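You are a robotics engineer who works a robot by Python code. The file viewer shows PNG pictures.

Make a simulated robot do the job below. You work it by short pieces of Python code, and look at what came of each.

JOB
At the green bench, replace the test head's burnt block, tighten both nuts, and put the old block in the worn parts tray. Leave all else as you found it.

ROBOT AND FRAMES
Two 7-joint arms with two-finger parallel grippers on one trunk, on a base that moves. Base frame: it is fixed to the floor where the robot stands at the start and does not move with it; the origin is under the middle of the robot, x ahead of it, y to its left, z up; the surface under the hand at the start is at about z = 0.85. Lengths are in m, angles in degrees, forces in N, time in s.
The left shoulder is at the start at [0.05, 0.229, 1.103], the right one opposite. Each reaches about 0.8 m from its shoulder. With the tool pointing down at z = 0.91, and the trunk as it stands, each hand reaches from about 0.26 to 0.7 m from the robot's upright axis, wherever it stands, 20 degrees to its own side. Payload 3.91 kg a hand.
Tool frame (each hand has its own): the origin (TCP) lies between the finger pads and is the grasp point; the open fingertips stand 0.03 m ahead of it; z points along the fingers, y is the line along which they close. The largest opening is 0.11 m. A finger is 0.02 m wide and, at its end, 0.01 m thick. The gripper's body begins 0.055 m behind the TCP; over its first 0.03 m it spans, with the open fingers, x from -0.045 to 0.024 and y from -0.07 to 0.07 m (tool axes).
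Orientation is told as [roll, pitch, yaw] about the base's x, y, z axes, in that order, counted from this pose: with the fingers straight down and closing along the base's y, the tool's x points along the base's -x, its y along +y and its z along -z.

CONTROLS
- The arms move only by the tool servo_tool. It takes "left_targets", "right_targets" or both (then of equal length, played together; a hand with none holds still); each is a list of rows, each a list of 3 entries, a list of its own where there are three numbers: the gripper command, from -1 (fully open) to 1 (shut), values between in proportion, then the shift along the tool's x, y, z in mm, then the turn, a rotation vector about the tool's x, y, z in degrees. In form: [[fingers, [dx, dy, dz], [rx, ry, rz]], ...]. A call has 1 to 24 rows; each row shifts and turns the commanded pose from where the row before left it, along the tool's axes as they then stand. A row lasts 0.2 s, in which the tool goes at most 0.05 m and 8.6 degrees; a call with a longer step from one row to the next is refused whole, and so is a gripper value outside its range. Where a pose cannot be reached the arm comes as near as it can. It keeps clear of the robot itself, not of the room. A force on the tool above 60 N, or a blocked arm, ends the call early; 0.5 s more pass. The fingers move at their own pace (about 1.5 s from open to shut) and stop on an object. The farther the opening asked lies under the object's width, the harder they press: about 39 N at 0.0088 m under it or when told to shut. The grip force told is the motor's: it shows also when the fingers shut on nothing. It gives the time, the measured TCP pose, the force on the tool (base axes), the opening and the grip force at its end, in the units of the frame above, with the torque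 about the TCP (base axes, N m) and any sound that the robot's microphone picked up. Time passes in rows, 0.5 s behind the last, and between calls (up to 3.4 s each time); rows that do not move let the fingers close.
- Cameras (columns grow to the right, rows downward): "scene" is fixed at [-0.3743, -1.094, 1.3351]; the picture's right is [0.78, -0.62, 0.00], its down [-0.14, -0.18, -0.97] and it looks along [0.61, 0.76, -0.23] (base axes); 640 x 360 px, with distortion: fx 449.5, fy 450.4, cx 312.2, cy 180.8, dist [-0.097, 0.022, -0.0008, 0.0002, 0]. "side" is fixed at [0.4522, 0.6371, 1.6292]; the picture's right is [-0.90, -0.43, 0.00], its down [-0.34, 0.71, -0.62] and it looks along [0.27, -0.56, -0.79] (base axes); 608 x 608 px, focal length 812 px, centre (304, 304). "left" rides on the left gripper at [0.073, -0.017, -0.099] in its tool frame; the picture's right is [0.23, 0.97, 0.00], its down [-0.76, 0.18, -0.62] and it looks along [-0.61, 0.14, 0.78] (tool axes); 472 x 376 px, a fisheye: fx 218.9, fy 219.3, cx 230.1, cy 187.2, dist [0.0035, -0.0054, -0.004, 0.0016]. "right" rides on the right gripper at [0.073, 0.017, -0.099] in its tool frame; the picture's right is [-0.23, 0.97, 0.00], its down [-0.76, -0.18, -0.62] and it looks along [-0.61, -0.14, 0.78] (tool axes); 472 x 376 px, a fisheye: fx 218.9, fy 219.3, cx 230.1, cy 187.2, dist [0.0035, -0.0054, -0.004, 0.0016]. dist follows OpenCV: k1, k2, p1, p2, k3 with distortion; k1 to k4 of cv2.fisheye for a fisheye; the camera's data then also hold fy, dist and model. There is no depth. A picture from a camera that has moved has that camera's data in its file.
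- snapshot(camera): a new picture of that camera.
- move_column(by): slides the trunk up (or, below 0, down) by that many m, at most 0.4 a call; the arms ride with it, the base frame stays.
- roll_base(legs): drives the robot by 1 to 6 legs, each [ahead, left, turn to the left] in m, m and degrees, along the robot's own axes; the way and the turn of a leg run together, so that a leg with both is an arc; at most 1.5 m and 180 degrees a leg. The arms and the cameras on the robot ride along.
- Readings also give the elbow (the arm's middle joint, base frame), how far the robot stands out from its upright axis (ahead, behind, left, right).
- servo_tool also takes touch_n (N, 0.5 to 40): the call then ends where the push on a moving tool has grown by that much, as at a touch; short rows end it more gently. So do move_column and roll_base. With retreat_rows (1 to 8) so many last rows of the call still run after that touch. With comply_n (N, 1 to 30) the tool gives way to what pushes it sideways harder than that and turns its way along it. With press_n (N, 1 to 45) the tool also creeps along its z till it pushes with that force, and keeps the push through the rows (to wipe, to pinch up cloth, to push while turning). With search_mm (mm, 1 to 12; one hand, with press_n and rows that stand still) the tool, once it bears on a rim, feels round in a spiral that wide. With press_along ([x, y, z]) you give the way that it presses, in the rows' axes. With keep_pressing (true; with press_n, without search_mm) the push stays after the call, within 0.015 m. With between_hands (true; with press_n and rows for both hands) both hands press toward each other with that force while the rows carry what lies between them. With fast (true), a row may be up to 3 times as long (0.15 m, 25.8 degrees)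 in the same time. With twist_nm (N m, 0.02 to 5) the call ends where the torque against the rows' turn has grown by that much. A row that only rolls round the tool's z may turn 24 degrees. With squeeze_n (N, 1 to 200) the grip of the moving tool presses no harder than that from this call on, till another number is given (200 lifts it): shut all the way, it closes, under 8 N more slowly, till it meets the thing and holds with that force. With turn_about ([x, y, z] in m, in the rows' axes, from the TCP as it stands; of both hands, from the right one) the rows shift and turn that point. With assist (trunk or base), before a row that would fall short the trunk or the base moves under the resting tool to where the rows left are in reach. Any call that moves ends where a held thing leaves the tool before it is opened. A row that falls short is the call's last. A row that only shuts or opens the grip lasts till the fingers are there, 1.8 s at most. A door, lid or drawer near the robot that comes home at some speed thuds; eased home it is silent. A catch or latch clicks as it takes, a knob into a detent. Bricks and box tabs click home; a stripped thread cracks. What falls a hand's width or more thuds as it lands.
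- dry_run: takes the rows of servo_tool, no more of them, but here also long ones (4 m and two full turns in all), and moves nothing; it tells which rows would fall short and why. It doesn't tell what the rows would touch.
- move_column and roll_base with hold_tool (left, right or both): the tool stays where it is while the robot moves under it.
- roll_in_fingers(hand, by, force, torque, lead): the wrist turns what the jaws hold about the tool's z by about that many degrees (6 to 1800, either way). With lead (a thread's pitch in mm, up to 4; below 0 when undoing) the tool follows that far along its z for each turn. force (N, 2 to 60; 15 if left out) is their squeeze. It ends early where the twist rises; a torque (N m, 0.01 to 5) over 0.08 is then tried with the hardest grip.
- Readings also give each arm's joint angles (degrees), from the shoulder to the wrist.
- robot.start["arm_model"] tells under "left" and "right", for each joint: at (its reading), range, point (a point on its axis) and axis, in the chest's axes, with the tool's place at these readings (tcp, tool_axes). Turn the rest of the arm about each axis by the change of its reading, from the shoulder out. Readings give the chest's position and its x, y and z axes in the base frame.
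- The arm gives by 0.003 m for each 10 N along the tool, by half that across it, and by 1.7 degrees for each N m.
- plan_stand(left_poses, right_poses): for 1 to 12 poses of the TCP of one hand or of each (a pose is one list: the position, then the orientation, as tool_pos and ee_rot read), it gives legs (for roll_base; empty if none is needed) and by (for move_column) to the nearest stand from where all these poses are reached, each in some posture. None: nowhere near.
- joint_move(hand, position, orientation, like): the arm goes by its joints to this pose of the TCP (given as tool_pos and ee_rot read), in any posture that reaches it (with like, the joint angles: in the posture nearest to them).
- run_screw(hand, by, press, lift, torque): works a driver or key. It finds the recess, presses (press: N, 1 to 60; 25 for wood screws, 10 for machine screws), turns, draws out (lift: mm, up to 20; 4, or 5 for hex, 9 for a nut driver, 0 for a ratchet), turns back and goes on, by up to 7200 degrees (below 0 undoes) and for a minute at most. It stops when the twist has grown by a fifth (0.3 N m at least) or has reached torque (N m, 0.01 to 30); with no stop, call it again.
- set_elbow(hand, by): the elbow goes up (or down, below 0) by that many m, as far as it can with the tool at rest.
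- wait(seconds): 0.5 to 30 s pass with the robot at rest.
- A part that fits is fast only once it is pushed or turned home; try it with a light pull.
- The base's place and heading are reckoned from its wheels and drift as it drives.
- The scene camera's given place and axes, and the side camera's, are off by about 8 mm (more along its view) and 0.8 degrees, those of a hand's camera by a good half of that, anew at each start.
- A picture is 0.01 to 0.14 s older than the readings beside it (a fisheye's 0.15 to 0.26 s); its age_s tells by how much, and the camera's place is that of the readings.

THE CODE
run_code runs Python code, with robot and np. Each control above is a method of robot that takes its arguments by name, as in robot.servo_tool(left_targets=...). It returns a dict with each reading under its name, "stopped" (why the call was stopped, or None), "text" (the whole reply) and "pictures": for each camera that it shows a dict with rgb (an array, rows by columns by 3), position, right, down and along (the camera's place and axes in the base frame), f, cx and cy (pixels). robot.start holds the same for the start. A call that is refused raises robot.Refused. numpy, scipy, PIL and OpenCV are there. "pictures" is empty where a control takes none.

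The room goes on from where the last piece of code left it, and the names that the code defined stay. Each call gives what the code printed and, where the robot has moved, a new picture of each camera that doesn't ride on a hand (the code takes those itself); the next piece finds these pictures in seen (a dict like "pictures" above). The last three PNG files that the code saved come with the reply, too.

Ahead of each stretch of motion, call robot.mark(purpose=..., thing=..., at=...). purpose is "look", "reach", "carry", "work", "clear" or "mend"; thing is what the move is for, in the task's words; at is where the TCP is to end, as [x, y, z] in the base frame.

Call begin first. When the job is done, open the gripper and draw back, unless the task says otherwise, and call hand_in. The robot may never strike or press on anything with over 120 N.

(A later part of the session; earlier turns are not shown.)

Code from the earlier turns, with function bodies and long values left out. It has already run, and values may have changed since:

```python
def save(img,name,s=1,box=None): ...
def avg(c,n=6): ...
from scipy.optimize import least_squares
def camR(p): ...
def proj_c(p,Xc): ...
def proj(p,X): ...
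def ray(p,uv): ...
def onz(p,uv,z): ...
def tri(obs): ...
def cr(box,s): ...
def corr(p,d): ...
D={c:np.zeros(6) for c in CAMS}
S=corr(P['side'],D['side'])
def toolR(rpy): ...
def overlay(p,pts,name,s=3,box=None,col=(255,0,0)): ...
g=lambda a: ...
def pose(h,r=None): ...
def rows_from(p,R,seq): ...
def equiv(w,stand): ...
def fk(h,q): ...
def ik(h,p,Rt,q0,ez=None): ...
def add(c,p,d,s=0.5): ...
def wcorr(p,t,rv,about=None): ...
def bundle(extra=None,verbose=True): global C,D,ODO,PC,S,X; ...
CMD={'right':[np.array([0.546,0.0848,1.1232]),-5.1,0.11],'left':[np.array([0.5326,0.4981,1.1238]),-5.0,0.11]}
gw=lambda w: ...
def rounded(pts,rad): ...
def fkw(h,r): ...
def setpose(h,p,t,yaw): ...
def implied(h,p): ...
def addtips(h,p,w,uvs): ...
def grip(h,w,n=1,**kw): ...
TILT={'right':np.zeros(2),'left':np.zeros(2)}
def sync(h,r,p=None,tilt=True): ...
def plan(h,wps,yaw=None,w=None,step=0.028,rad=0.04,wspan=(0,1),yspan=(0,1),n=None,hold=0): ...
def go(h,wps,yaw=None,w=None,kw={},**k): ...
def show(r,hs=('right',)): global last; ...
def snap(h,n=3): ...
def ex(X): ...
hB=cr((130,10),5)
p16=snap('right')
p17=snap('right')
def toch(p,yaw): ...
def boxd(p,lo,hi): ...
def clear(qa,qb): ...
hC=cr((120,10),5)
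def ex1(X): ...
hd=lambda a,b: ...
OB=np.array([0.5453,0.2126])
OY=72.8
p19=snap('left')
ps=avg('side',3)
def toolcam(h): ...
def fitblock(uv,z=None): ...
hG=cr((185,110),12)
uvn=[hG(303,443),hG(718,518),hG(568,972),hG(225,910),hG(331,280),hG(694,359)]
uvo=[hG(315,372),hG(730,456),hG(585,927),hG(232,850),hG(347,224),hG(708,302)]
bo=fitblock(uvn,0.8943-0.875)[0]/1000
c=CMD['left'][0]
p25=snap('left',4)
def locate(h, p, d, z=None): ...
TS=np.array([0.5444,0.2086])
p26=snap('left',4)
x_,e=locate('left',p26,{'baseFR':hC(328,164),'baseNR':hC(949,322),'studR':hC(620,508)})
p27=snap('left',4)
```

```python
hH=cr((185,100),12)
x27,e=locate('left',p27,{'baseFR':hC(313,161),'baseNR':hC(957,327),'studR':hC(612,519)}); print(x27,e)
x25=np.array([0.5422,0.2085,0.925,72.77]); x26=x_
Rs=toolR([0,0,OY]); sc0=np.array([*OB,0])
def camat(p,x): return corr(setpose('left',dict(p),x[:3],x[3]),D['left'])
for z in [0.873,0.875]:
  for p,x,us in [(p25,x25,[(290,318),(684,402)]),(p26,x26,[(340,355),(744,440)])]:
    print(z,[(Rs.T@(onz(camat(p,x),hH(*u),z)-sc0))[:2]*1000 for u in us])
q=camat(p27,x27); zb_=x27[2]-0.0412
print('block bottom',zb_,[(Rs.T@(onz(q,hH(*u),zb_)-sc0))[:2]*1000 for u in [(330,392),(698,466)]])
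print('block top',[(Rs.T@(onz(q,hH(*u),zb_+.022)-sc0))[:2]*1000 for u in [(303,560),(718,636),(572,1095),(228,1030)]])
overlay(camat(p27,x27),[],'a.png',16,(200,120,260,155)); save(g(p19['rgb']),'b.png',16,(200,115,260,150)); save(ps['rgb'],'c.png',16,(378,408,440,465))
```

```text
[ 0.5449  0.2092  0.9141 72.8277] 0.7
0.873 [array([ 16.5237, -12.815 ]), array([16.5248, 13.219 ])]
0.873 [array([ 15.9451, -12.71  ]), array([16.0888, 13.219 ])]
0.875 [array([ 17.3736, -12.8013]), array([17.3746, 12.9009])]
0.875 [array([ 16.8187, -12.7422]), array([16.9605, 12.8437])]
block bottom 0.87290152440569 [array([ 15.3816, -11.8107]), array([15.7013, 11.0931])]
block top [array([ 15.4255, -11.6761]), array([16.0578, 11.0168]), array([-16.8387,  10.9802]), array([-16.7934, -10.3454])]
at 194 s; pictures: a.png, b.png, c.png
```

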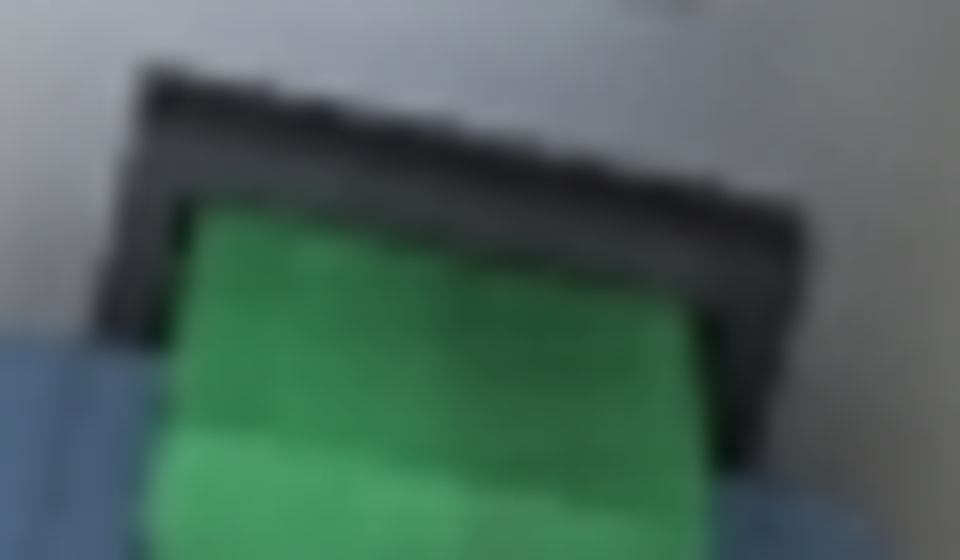

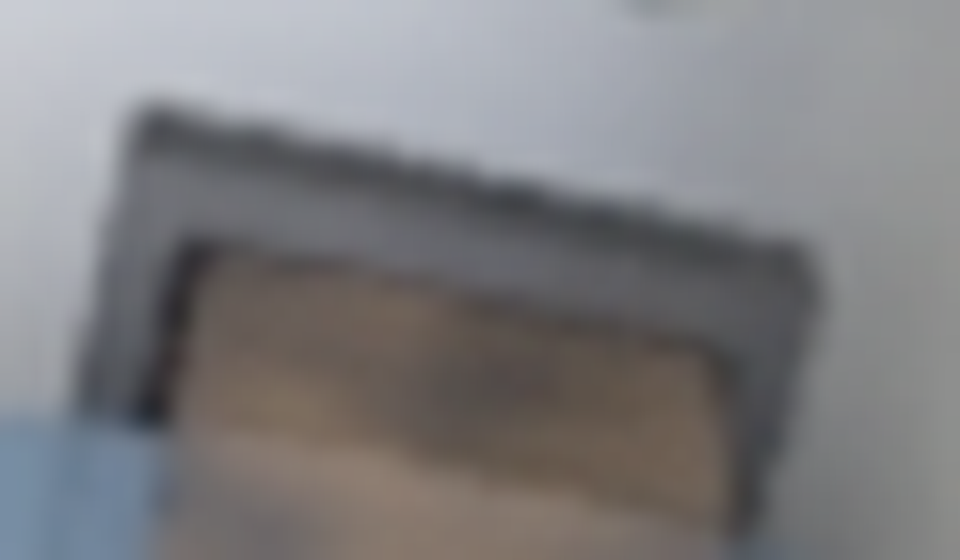

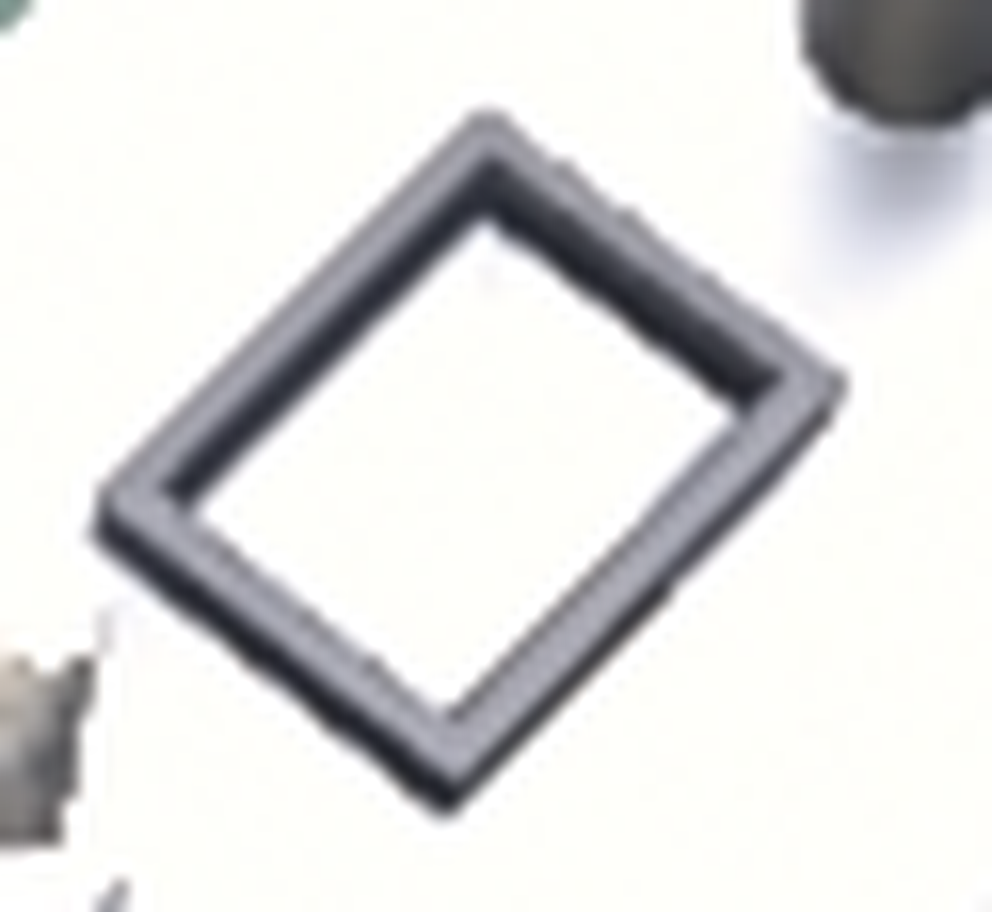

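```python
rows=[[1,[0.4,0.35,0.3],[0,0,0]]]+[[1,[0,0,1.5],[0,0,0]]]*4+[[1,[0,0,0],[0,0,0]]]*2
r=show(robot.servo_tool(left_targets=rows,touch_n=12),('left',))
p28=snap('left',4); print(p28['t'])
overlay(corr(p28,D['left']),[X[k] for k in X if k[0] in 'sbo' and k[:3]!='bar'],'a.png',5,(120,10,340,250))
save(g(p28['rgb']),'b.png',12,(185,100,275,200))
```

```text
time: 195.9 | left_tool_pos: [0.5442, 0.2079, 0.9144] | left_ee_rot: [-0.2, -0.1, 72.8] | left_ft_force: [1.3, 1.5, 1.3] | left_ft_torque: [0.03, -0.03, -0.01] | left_width: 0.0208 | left_grasp_force: 38.6 | left_joint angles: [98.7, 38.9, -99.5, 113.4, 94.4, -83.7, 151.4] | left joints allow a turn about the tool's z of: [320.0, -20.0] | stopped in row 6 (left hand): the force on the tool changed by as much as was asked; the commanded pose now lies on the row's line, as far along as the tool got
[0.5451 0.208  0.9143]
at 196 s; pictures: scene, side, a.png, b.png
```

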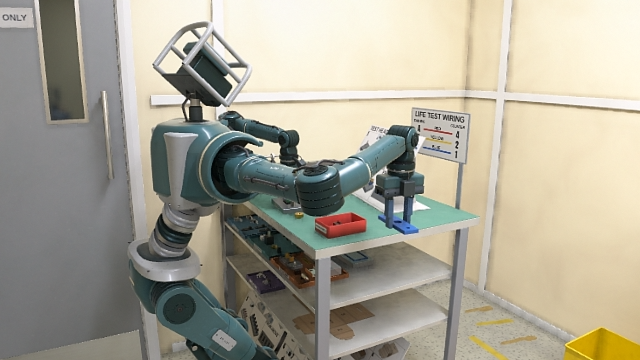

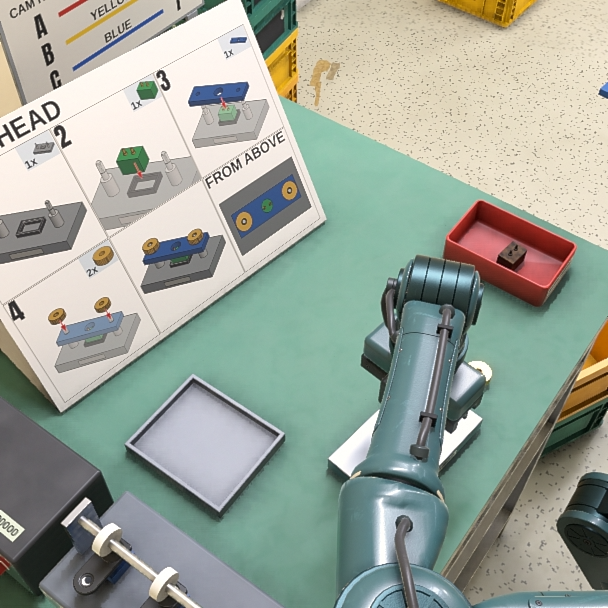

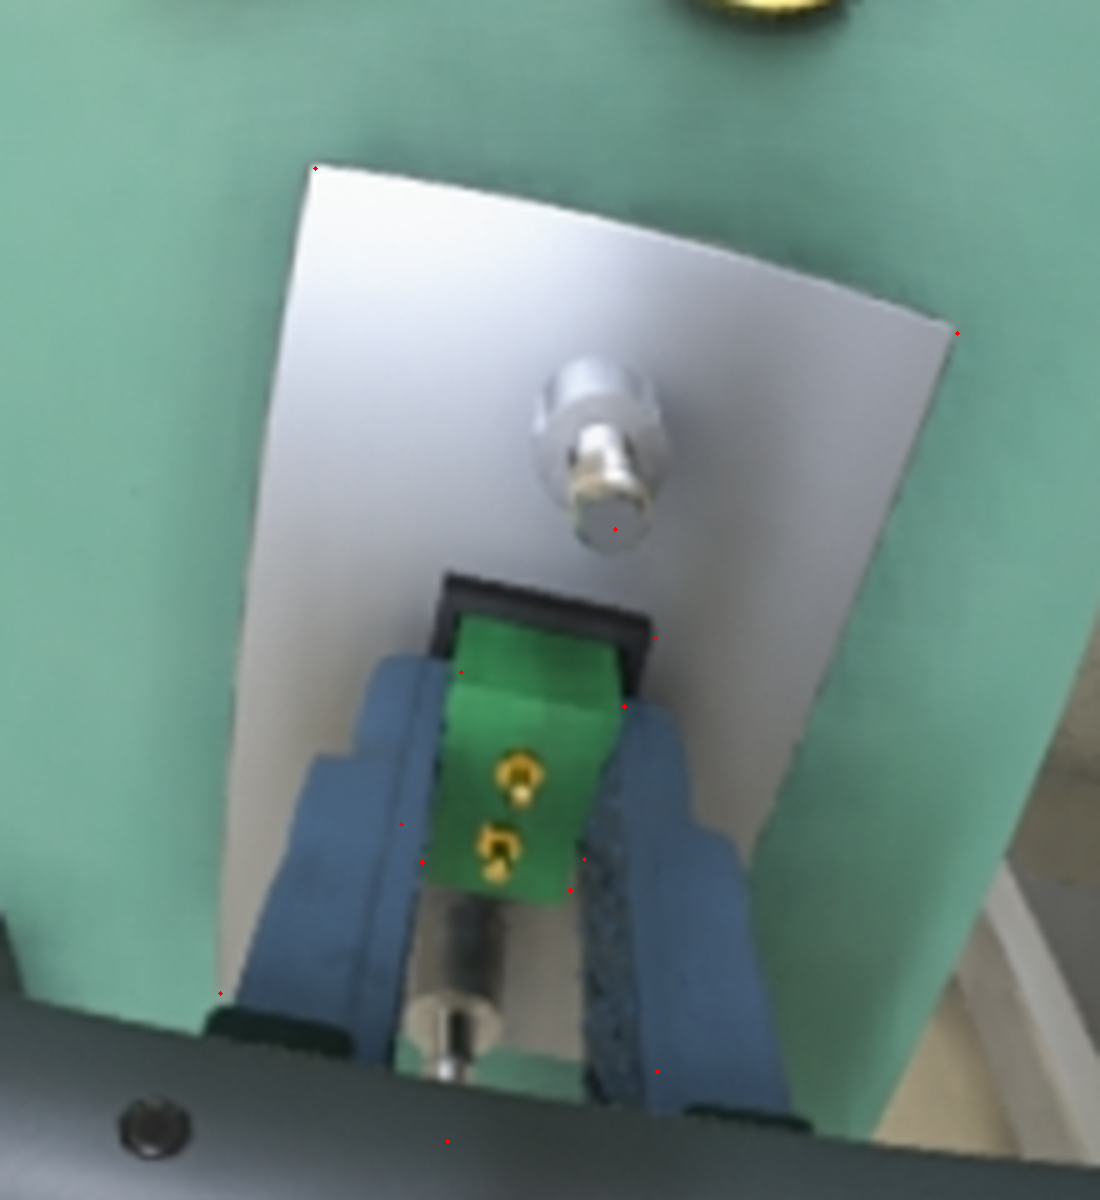

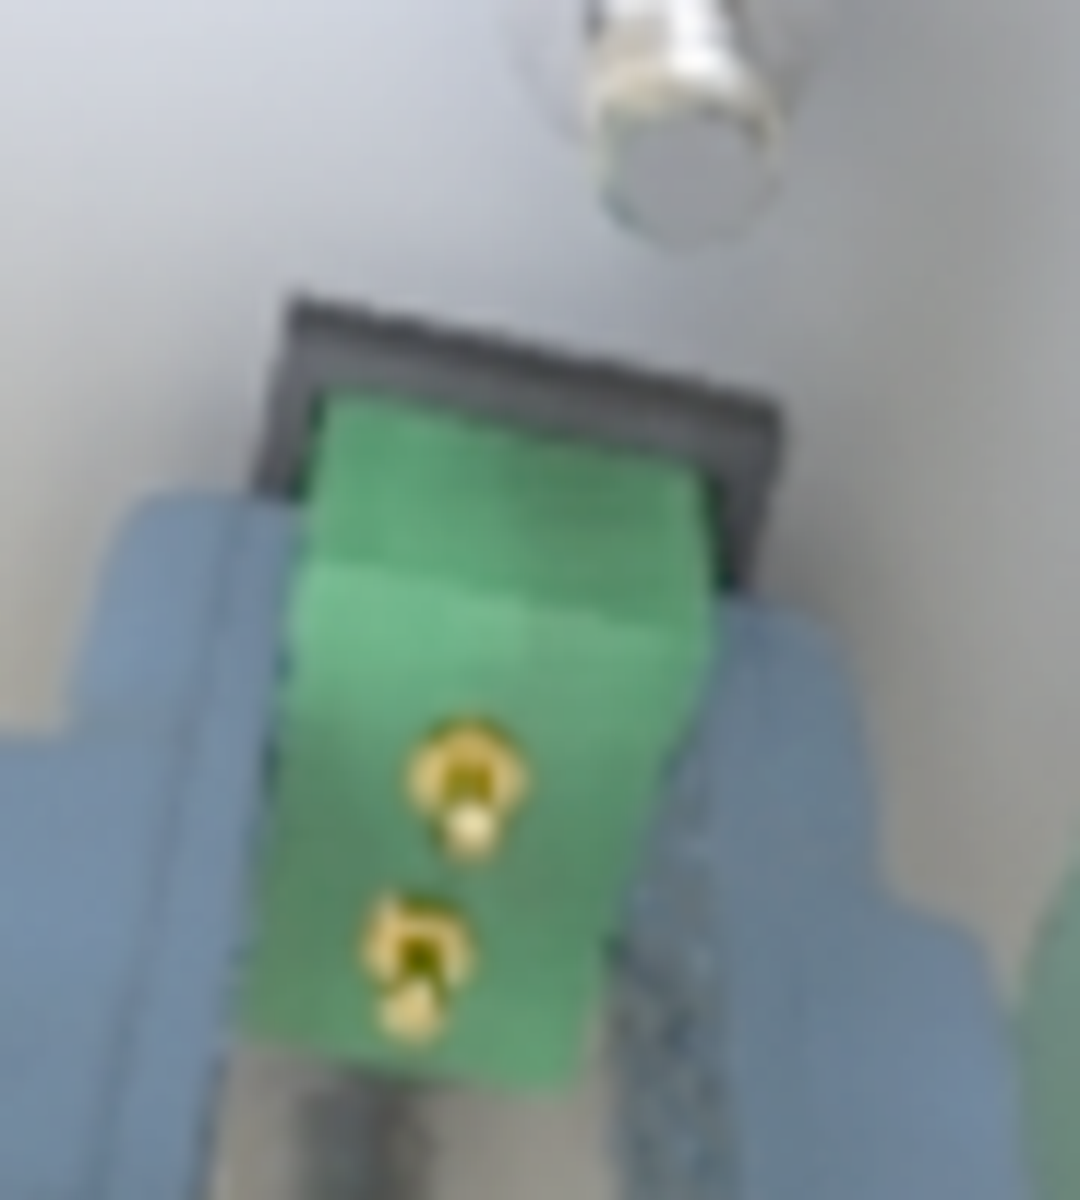

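```python
r=show(robot.servo_tool(left_targets=[[1,[0,0,0],[0,0,0]]]*4,press_n=8,search_mm=2),('left',))
p29=snap('left',4); print(p29['t'])
overlay(corr(p29,D['left']),[X[k] for k in X if k[0] in 'sbo' and k[:3]!='bar'],'a.png',5,(120,10,340,250))
save(g(p29['rgb']),'b.png',12,(185,100,275,200))
```

```text
time: 198.0 | left_tool_pos: [0.5452, 0.2077, 0.9095] | left_ee_rot: [0.1, -0.3, 73.0] | left_ft_force: [0.3, 1.1, 0.1] | left_mean force: [-0.69, 1.34, 5.21] | left_ft_torque: [0.0, -0.01, 0.01] | left_width: 0.0208 | left_grasp_force: 38.8 | left_joint angles: [98.0, 38.7, -99.7, 113.2, 93.9, -83.6, 151.7] | left joints allow a turn about the tool's z of: [320.0, -20.0] | the left tool went since the first touch: [0.0002, -0.0001, -0.0049] | stopped in row 4 (left hand): it sank and bears again, or is held from two sides; the commanded pose is now the measured one
[0.5451 0.2079 0.909 ]
at 198 s; pictures: scene, side, a.png, b.png
```

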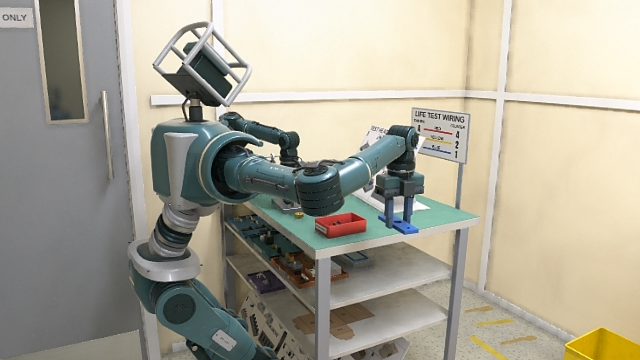

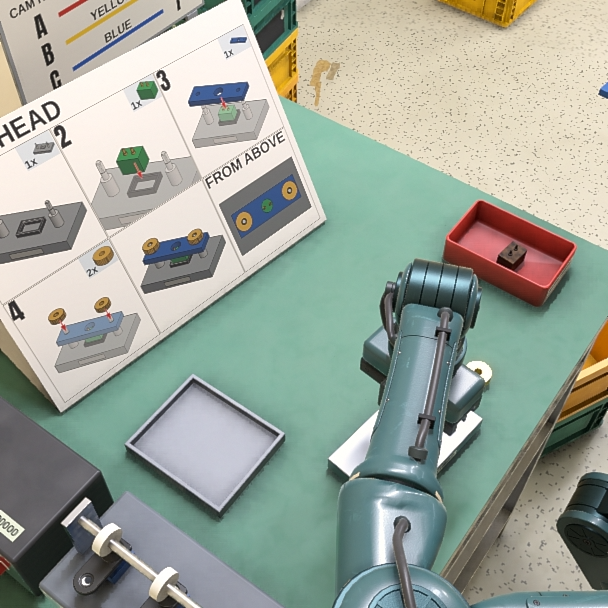

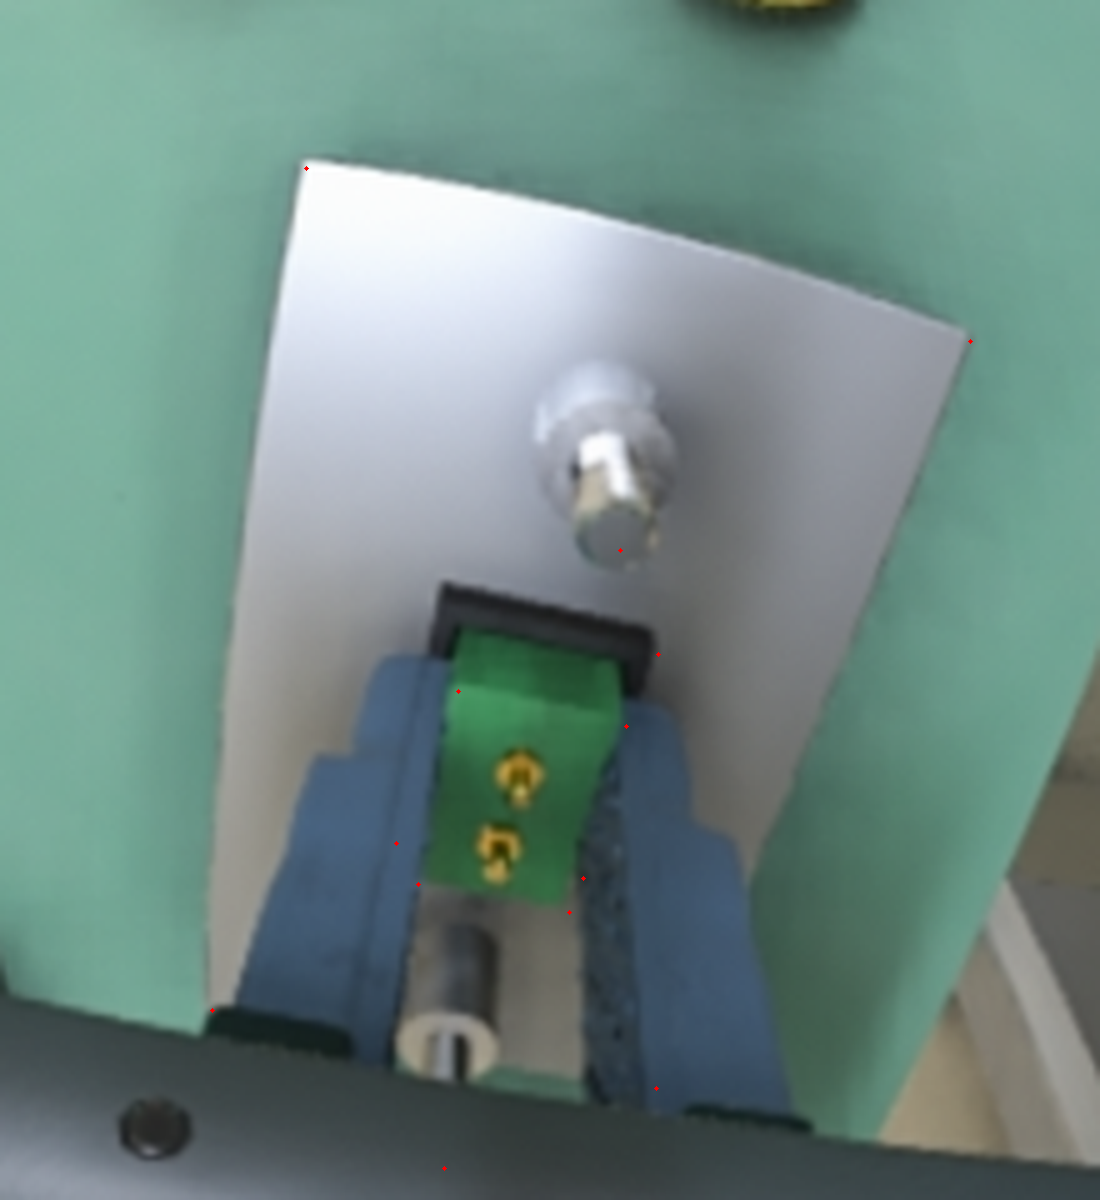

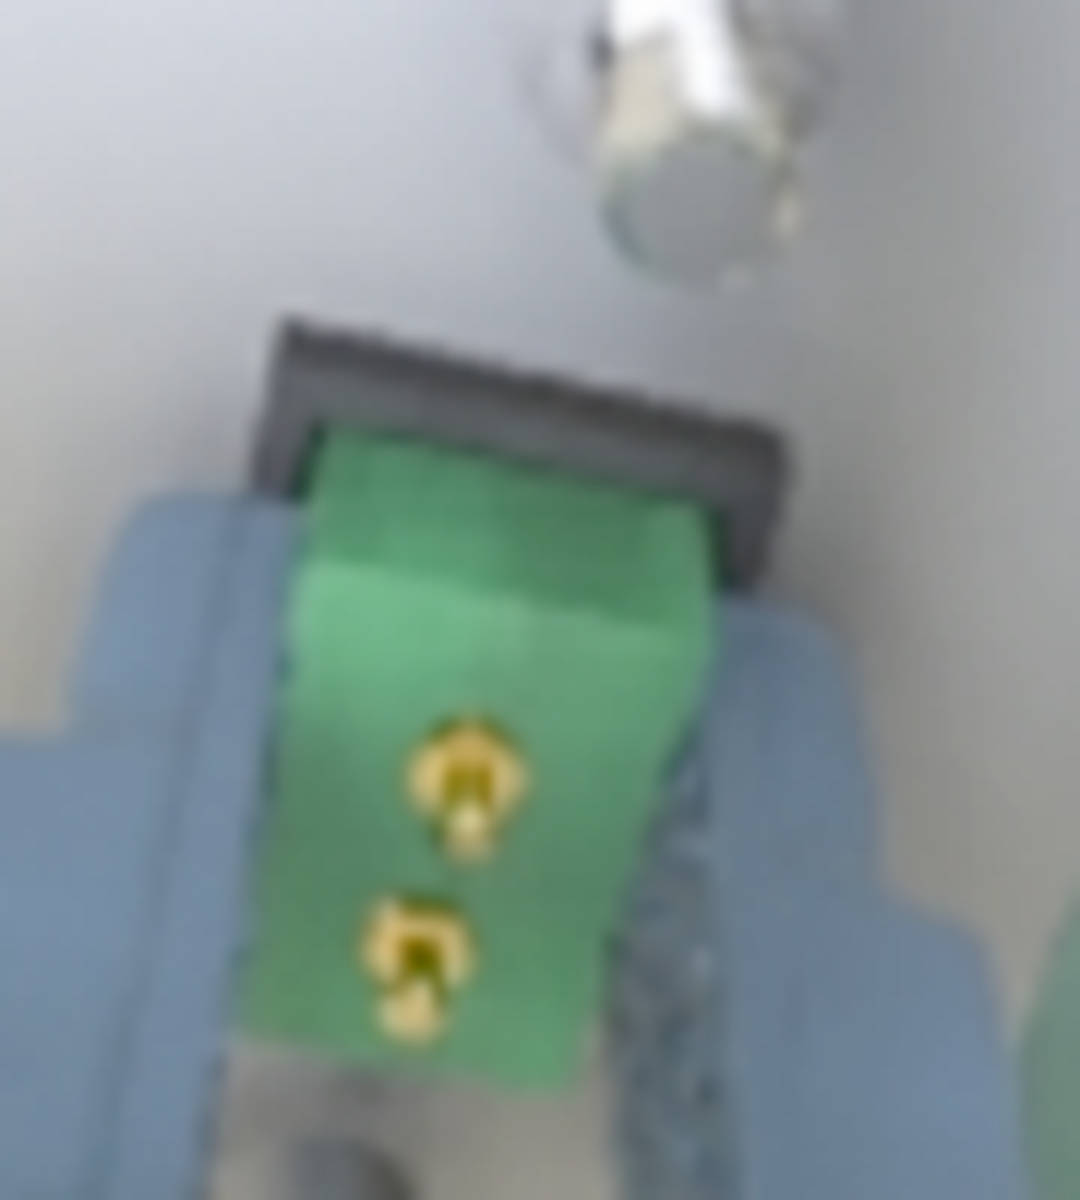

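```python
sync('left',r,p29); c=CMD['left'][0].copy()
LP=[0.475,0.485,1.035]
rows,_=plan('left',[[c[0],c[1],1.0],LP],yaw=25,rad=0.04,step=0.04,yspan=(0.15,1)); print(robot.dry_run(left_targets=rows)['text'])
robot.mark(purpose='clear',thing='new block',at=LP)
r=grip('left',0.036)
r=go('left',[[c[0],c[1],1.0],LP],yaw=25,rad=0.04,step=0.04,yspan=(0.15,1)); print(r['left_elbow'])
ps=avg('side',3)
overlay(dict(S,rgb=ps['rgb']),[X[k] for k in ['oFR','oNR','oNL','oFL']],'a.png',8,(340,370,490,510))
tc=toolcam('right')
hL=onz(tc,hB(403,384),0.0184); hR=onz(tc,hB(589,1040),0.0184); print(hL,hR,(hL+hR)/2,np.degrees(np.arctan2(*(hL-hR)[[1,0]])))
print(locate('right',p16,{'baseNL':hB(47,257),'baseFL':hB(729,68),'baseNR':hB(380,1049),'studL':hB(392,420)}))
print(locate('right',p17,{'baseNL':hB(116,236),'baseFL':hB(682,85),'baseNR':hB(385,943)}))
```

```text
every row is in reach
time: 198.6 | left_tool_pos: [0.5452, 0.2076, 0.9094] | left_ee_rot: [0.1, -0.3, 73.0] | left_ft_force: [-0.1, 0.1, -0.5] | left_mean force: [0.1, -0.08, 0.08] | left_ft_torque: [0.01, 0.02, 0.01] | left_width: 0.0357 | left_grasp_force: 0.0 | left_joint angles: [98.0, 38.7, -99.7, 113.2, 93.9, -83.6, 151.7] | left joints allow a turn about the tool's z of: [320.0, -20.0]
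time: 201.2 | left_tool_pos: [0.477, 0.4832, 1.0331] | left_ee_rot: [-0.2, 0.0, 24.5] | left_ft_force: [0.3, 0.0, 0.4] | left_ft_torque: [0.01, -0.02, -0.02] | left_width: 0.0357 | left_grasp_force: 0.0 | left_joint angles: [108.6, 89.0, -83.3, 121.2, 104.1, -111.1, 64.5] | left joints allow a turn about the tool's z of: [230.0, -100.0]
rows 11 aim [array([0.475, 0.485, 1.035]), 25, 0.036] err mm [ 2.  -1.8 -1.9] [ 2.2 -2.  -1. ]
[0.2509, 0.6455, 1.1103]
[ 0.0495 -0.0004  0.0184] [-0.0474  0.0003  0.0184] [ 0.0011 -0.      0.0184] -0.39910567115507073
(array([   0.5445,    0.2116,    0.9188, -107.787 ]), np.float64(1.4))
(array([   0.546 ,    0.2115,    0.9523, -107.6575]), np.float64(3.5))
at 201 s; pictures: scene, side, a.png
```

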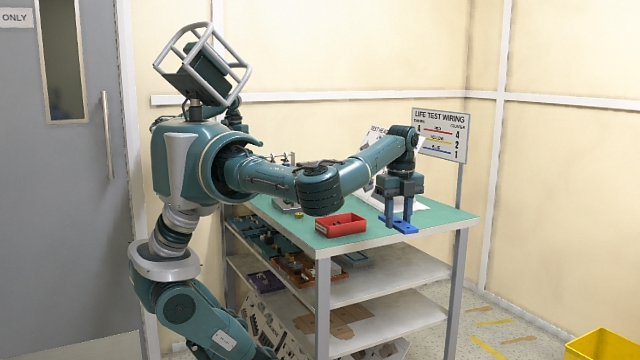

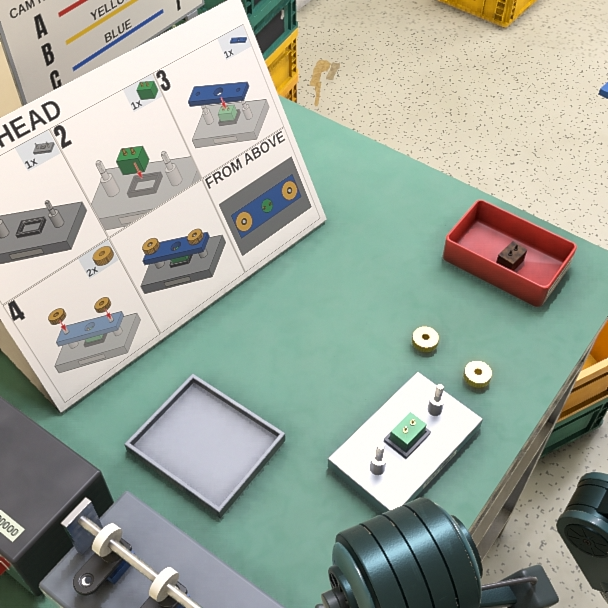

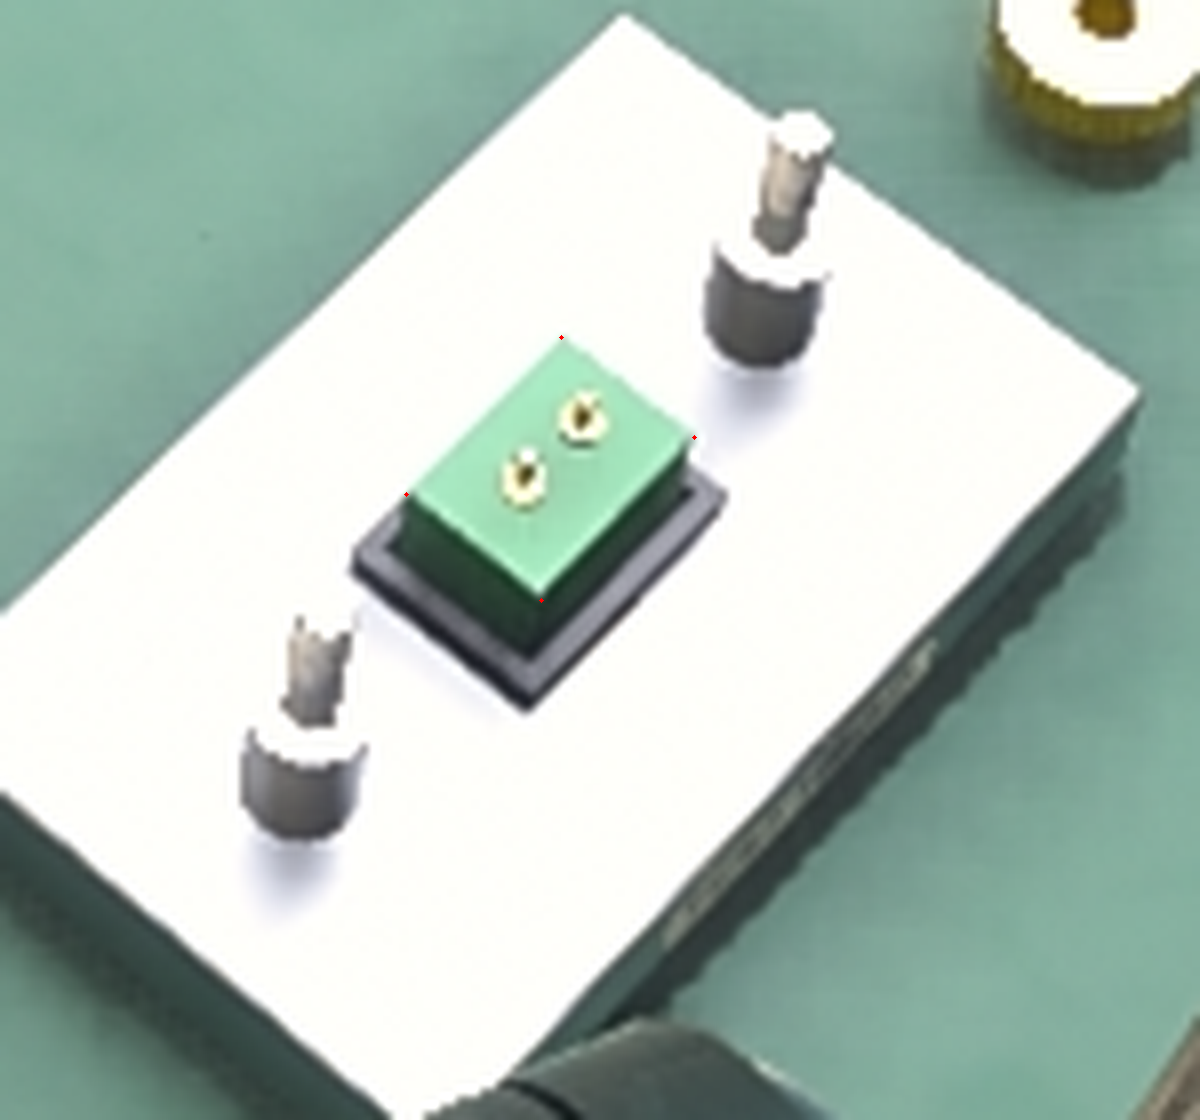

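```python
BP=np.array([0.545,0.2116])
robot.mark(purpose='carry',thing='clamp bar',at=[*BP,0.919])
def go2(h,wps,zend,yaw=None,w=None,slow=0.004,**k):
    rows,end=plan(h,wps,yaw,w,**k); dz=end[0][2]-zend; n=max(2,int(round(dz/slow)))
    f=np.linspace(1.5,0.5,n); f/=f.sum()
    rows+=[[rows[-1][0],[0,0,float(dz*1000*a)],[0,0,0]] for a in f]+[[rows[-1][0],[0,0,0],[0,0,0]]]; end[0][2]=zend
    assert len(rows)<=24,len(rows)
    r=show(robot.servo_tool(**{h+'_targets':rows}),(h,)); CMD[h]=end; TILT[h]=np.zeros(2)
    print('rows',len(rows),'aim',end,'err mm',(np.array(r[h+'_tool_pos'])-end[0])*1000,(fkw(h,r)-end[0]).round(4)*1000)
    if r['stopped']: sync(h,r)
    return r
CMD['right'][0]=CMD['right'][0]+[0.0005,-0.0003,0.0004]
r=go2('right',[[*BP,0.99],[*BP,0.962]],0.948,yaw=-107.55,rad=0.03,step=0.042)
p30=snap('right',4); print(p30['t'])
overlay(corr(p30,D['right']),[X[k] for k in X if k[:4] in('base','stud')],'a.png',5,(130,10,350,250))
ps=avg('side',3); save(ps['rgb'],'b.png',8,(340,370,490,510))
```

```text
time: 205.6 | right_tool_pos: [0.5465, 0.2125, 0.9473] | right_ee_rot: [-0.1, 0.0, -107.7] | right_ft_force: [0.1, -0.2, -0.4] | right_ft_torque: [0.0, -0.01, -0.03] | right_width: 0.0394 | right_grasp_force: 38.5 | right_joint angles: [96.1, -8.4, -90.0, 75.2, -83.9, 90.7, 6.4] | right joints allow a turn about the tool's z of: [170.0, -170.0]
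rows 21 aim [array([0.545 , 0.2116, 0.948 ]), -107.55, 0] err mm [ 1.5  0.9 -0.7] [1.6 1.1 0.3]
[0.5461 0.2133 0.9475]
at 206 s; pictures: scene, side, a.png, b.png
```

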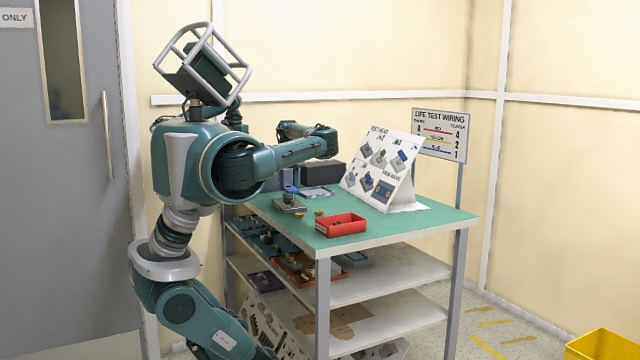

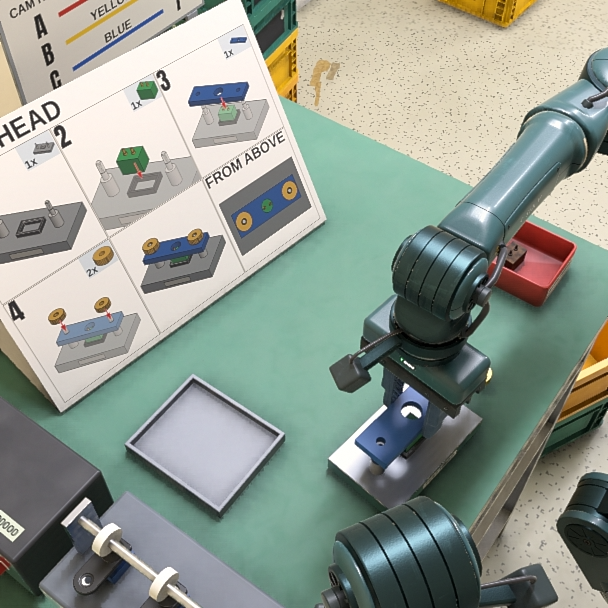

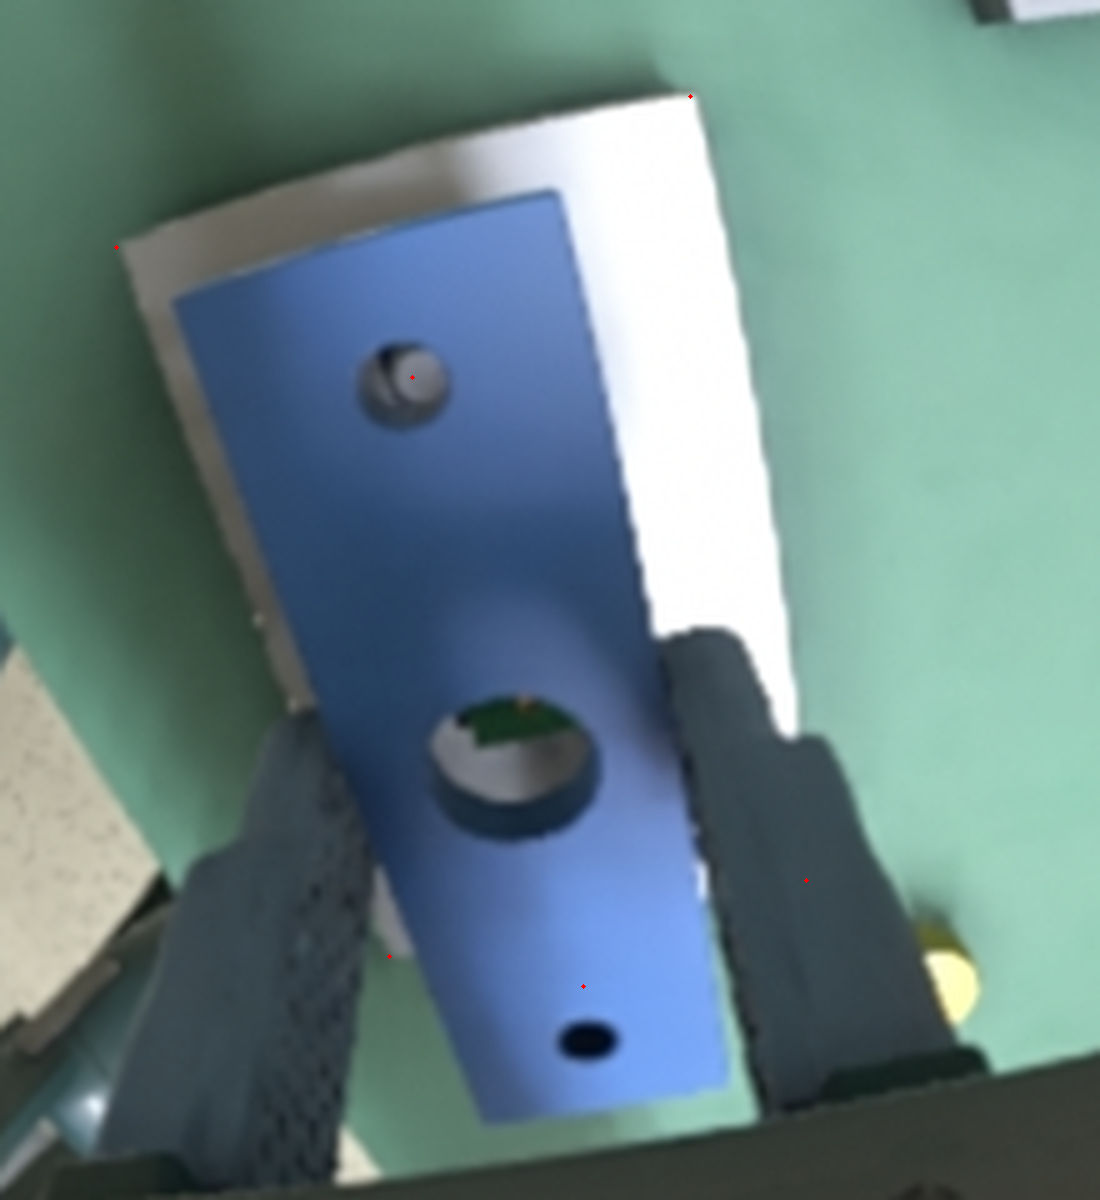

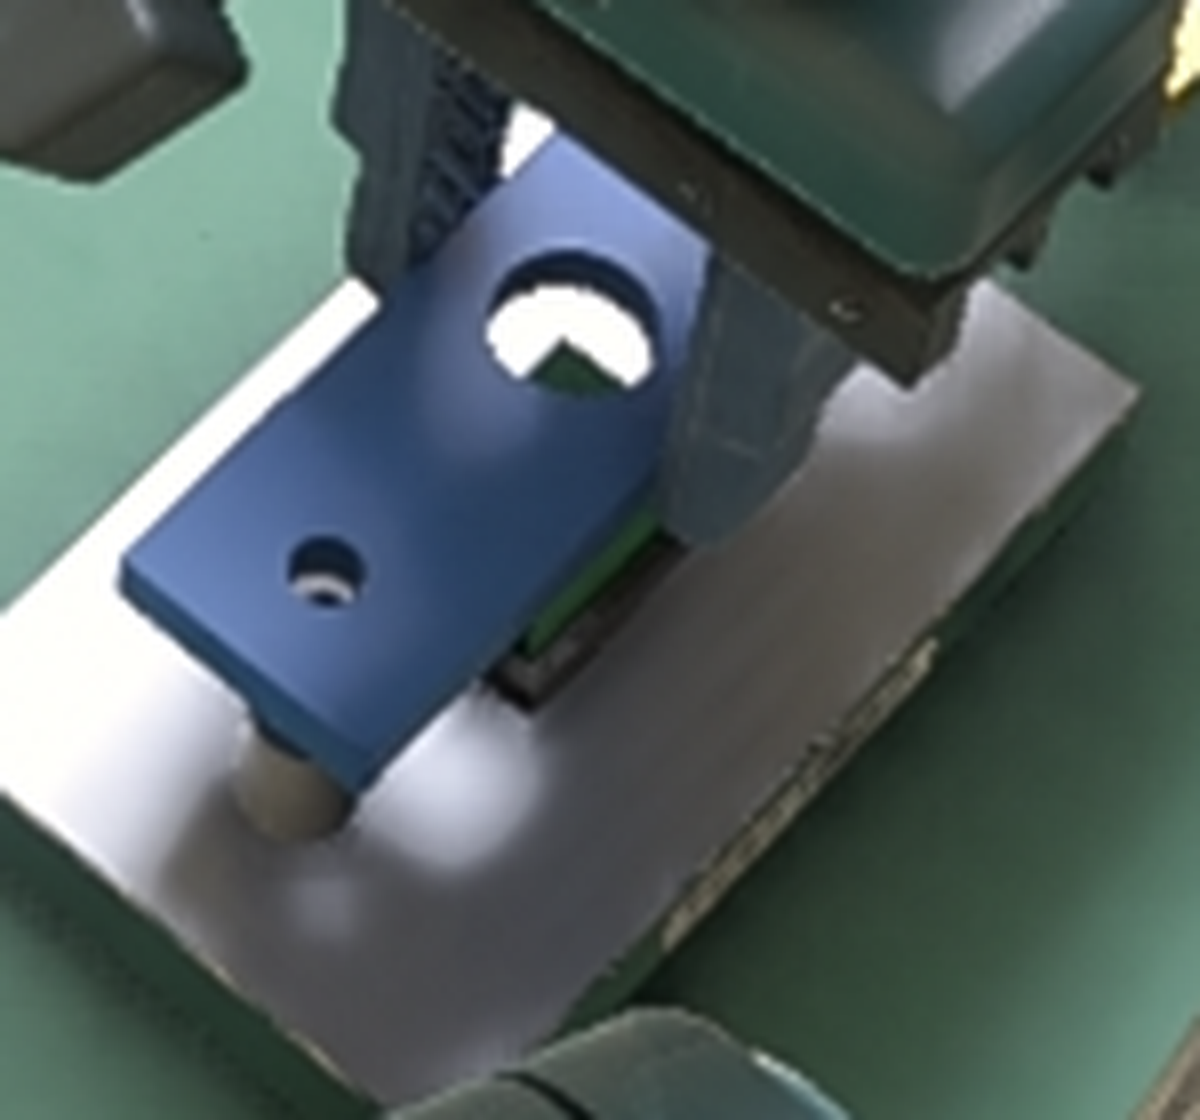

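```python
x30,e=locate('right',p30,{'baseNL':hB(117,244),'baseFL':hB(696,94),'baseNR':hB(393,960),'studL':hB(417,374)}); print(x30,e)
print('stud in tool',onz(tc,hB(417,374),x30[2]-0.9157),'hole',hL)
CMD['right'][0]=np.array([0.5457,0.2127,0.9475]); CMD['right'][1]=-107.65
r=go('right',[[*BP,0.9462],[*BP,0.916]],yaw=-107.55,step=0.004,rad=0.0005,kw=dict(touch_n=5))
p31=snap('right',4); print(p31['t'])
overlay(corr(p31,D['right']),[X[k] for k in X if k[:4] in('base','stud')],'a.png',5,(130,10,350,250))
ps=avg('side',3); overlay(dict(S,rgb=ps['rgb']),[X[k] for k in X if k[:3]=='bar'],'b.png',8,(340,370,490,510))
```

```text
[   0.5452    0.2133    0.9469 -107.6864] 1.2
stud in tool [ 0.0478 -0.0003  0.0312] hole [ 0.0495 -0.0004  0.0184]
time: 208.1 | right_tool_pos: [0.5451, 0.2112, 0.9205] | right_ee_rot: [-0.2, 0.0, -107.6] | right_ft_force: [0.2, -0.1, -0.2] | right_ft_torque: [-0.01, 0.0, 0.03] | right_width: 0.0394 | right_grasp_force: 39.1 | right_joint angles: [93.5, -8.0, -92.2, 76.3, -85.9, 88.2, 6.8] | right joints allow a turn about the tool's z of: [160.0, -170.0] | stopped in row 9 (right hand): the force on the tool changed by as much as was asked; the commanded pose now lies on the row's line, as far along as the tool got
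rows 9 aim [array([0.545 , 0.2116, 0.916 ]), -107.55, 0] err mm [ 0.1 -0.4  4.5] [ 0.3 -0.4  4.2]
[0.5451 0.2113 0.9203]
at 208 s; pictures: scene, side, a.png, b.png
```

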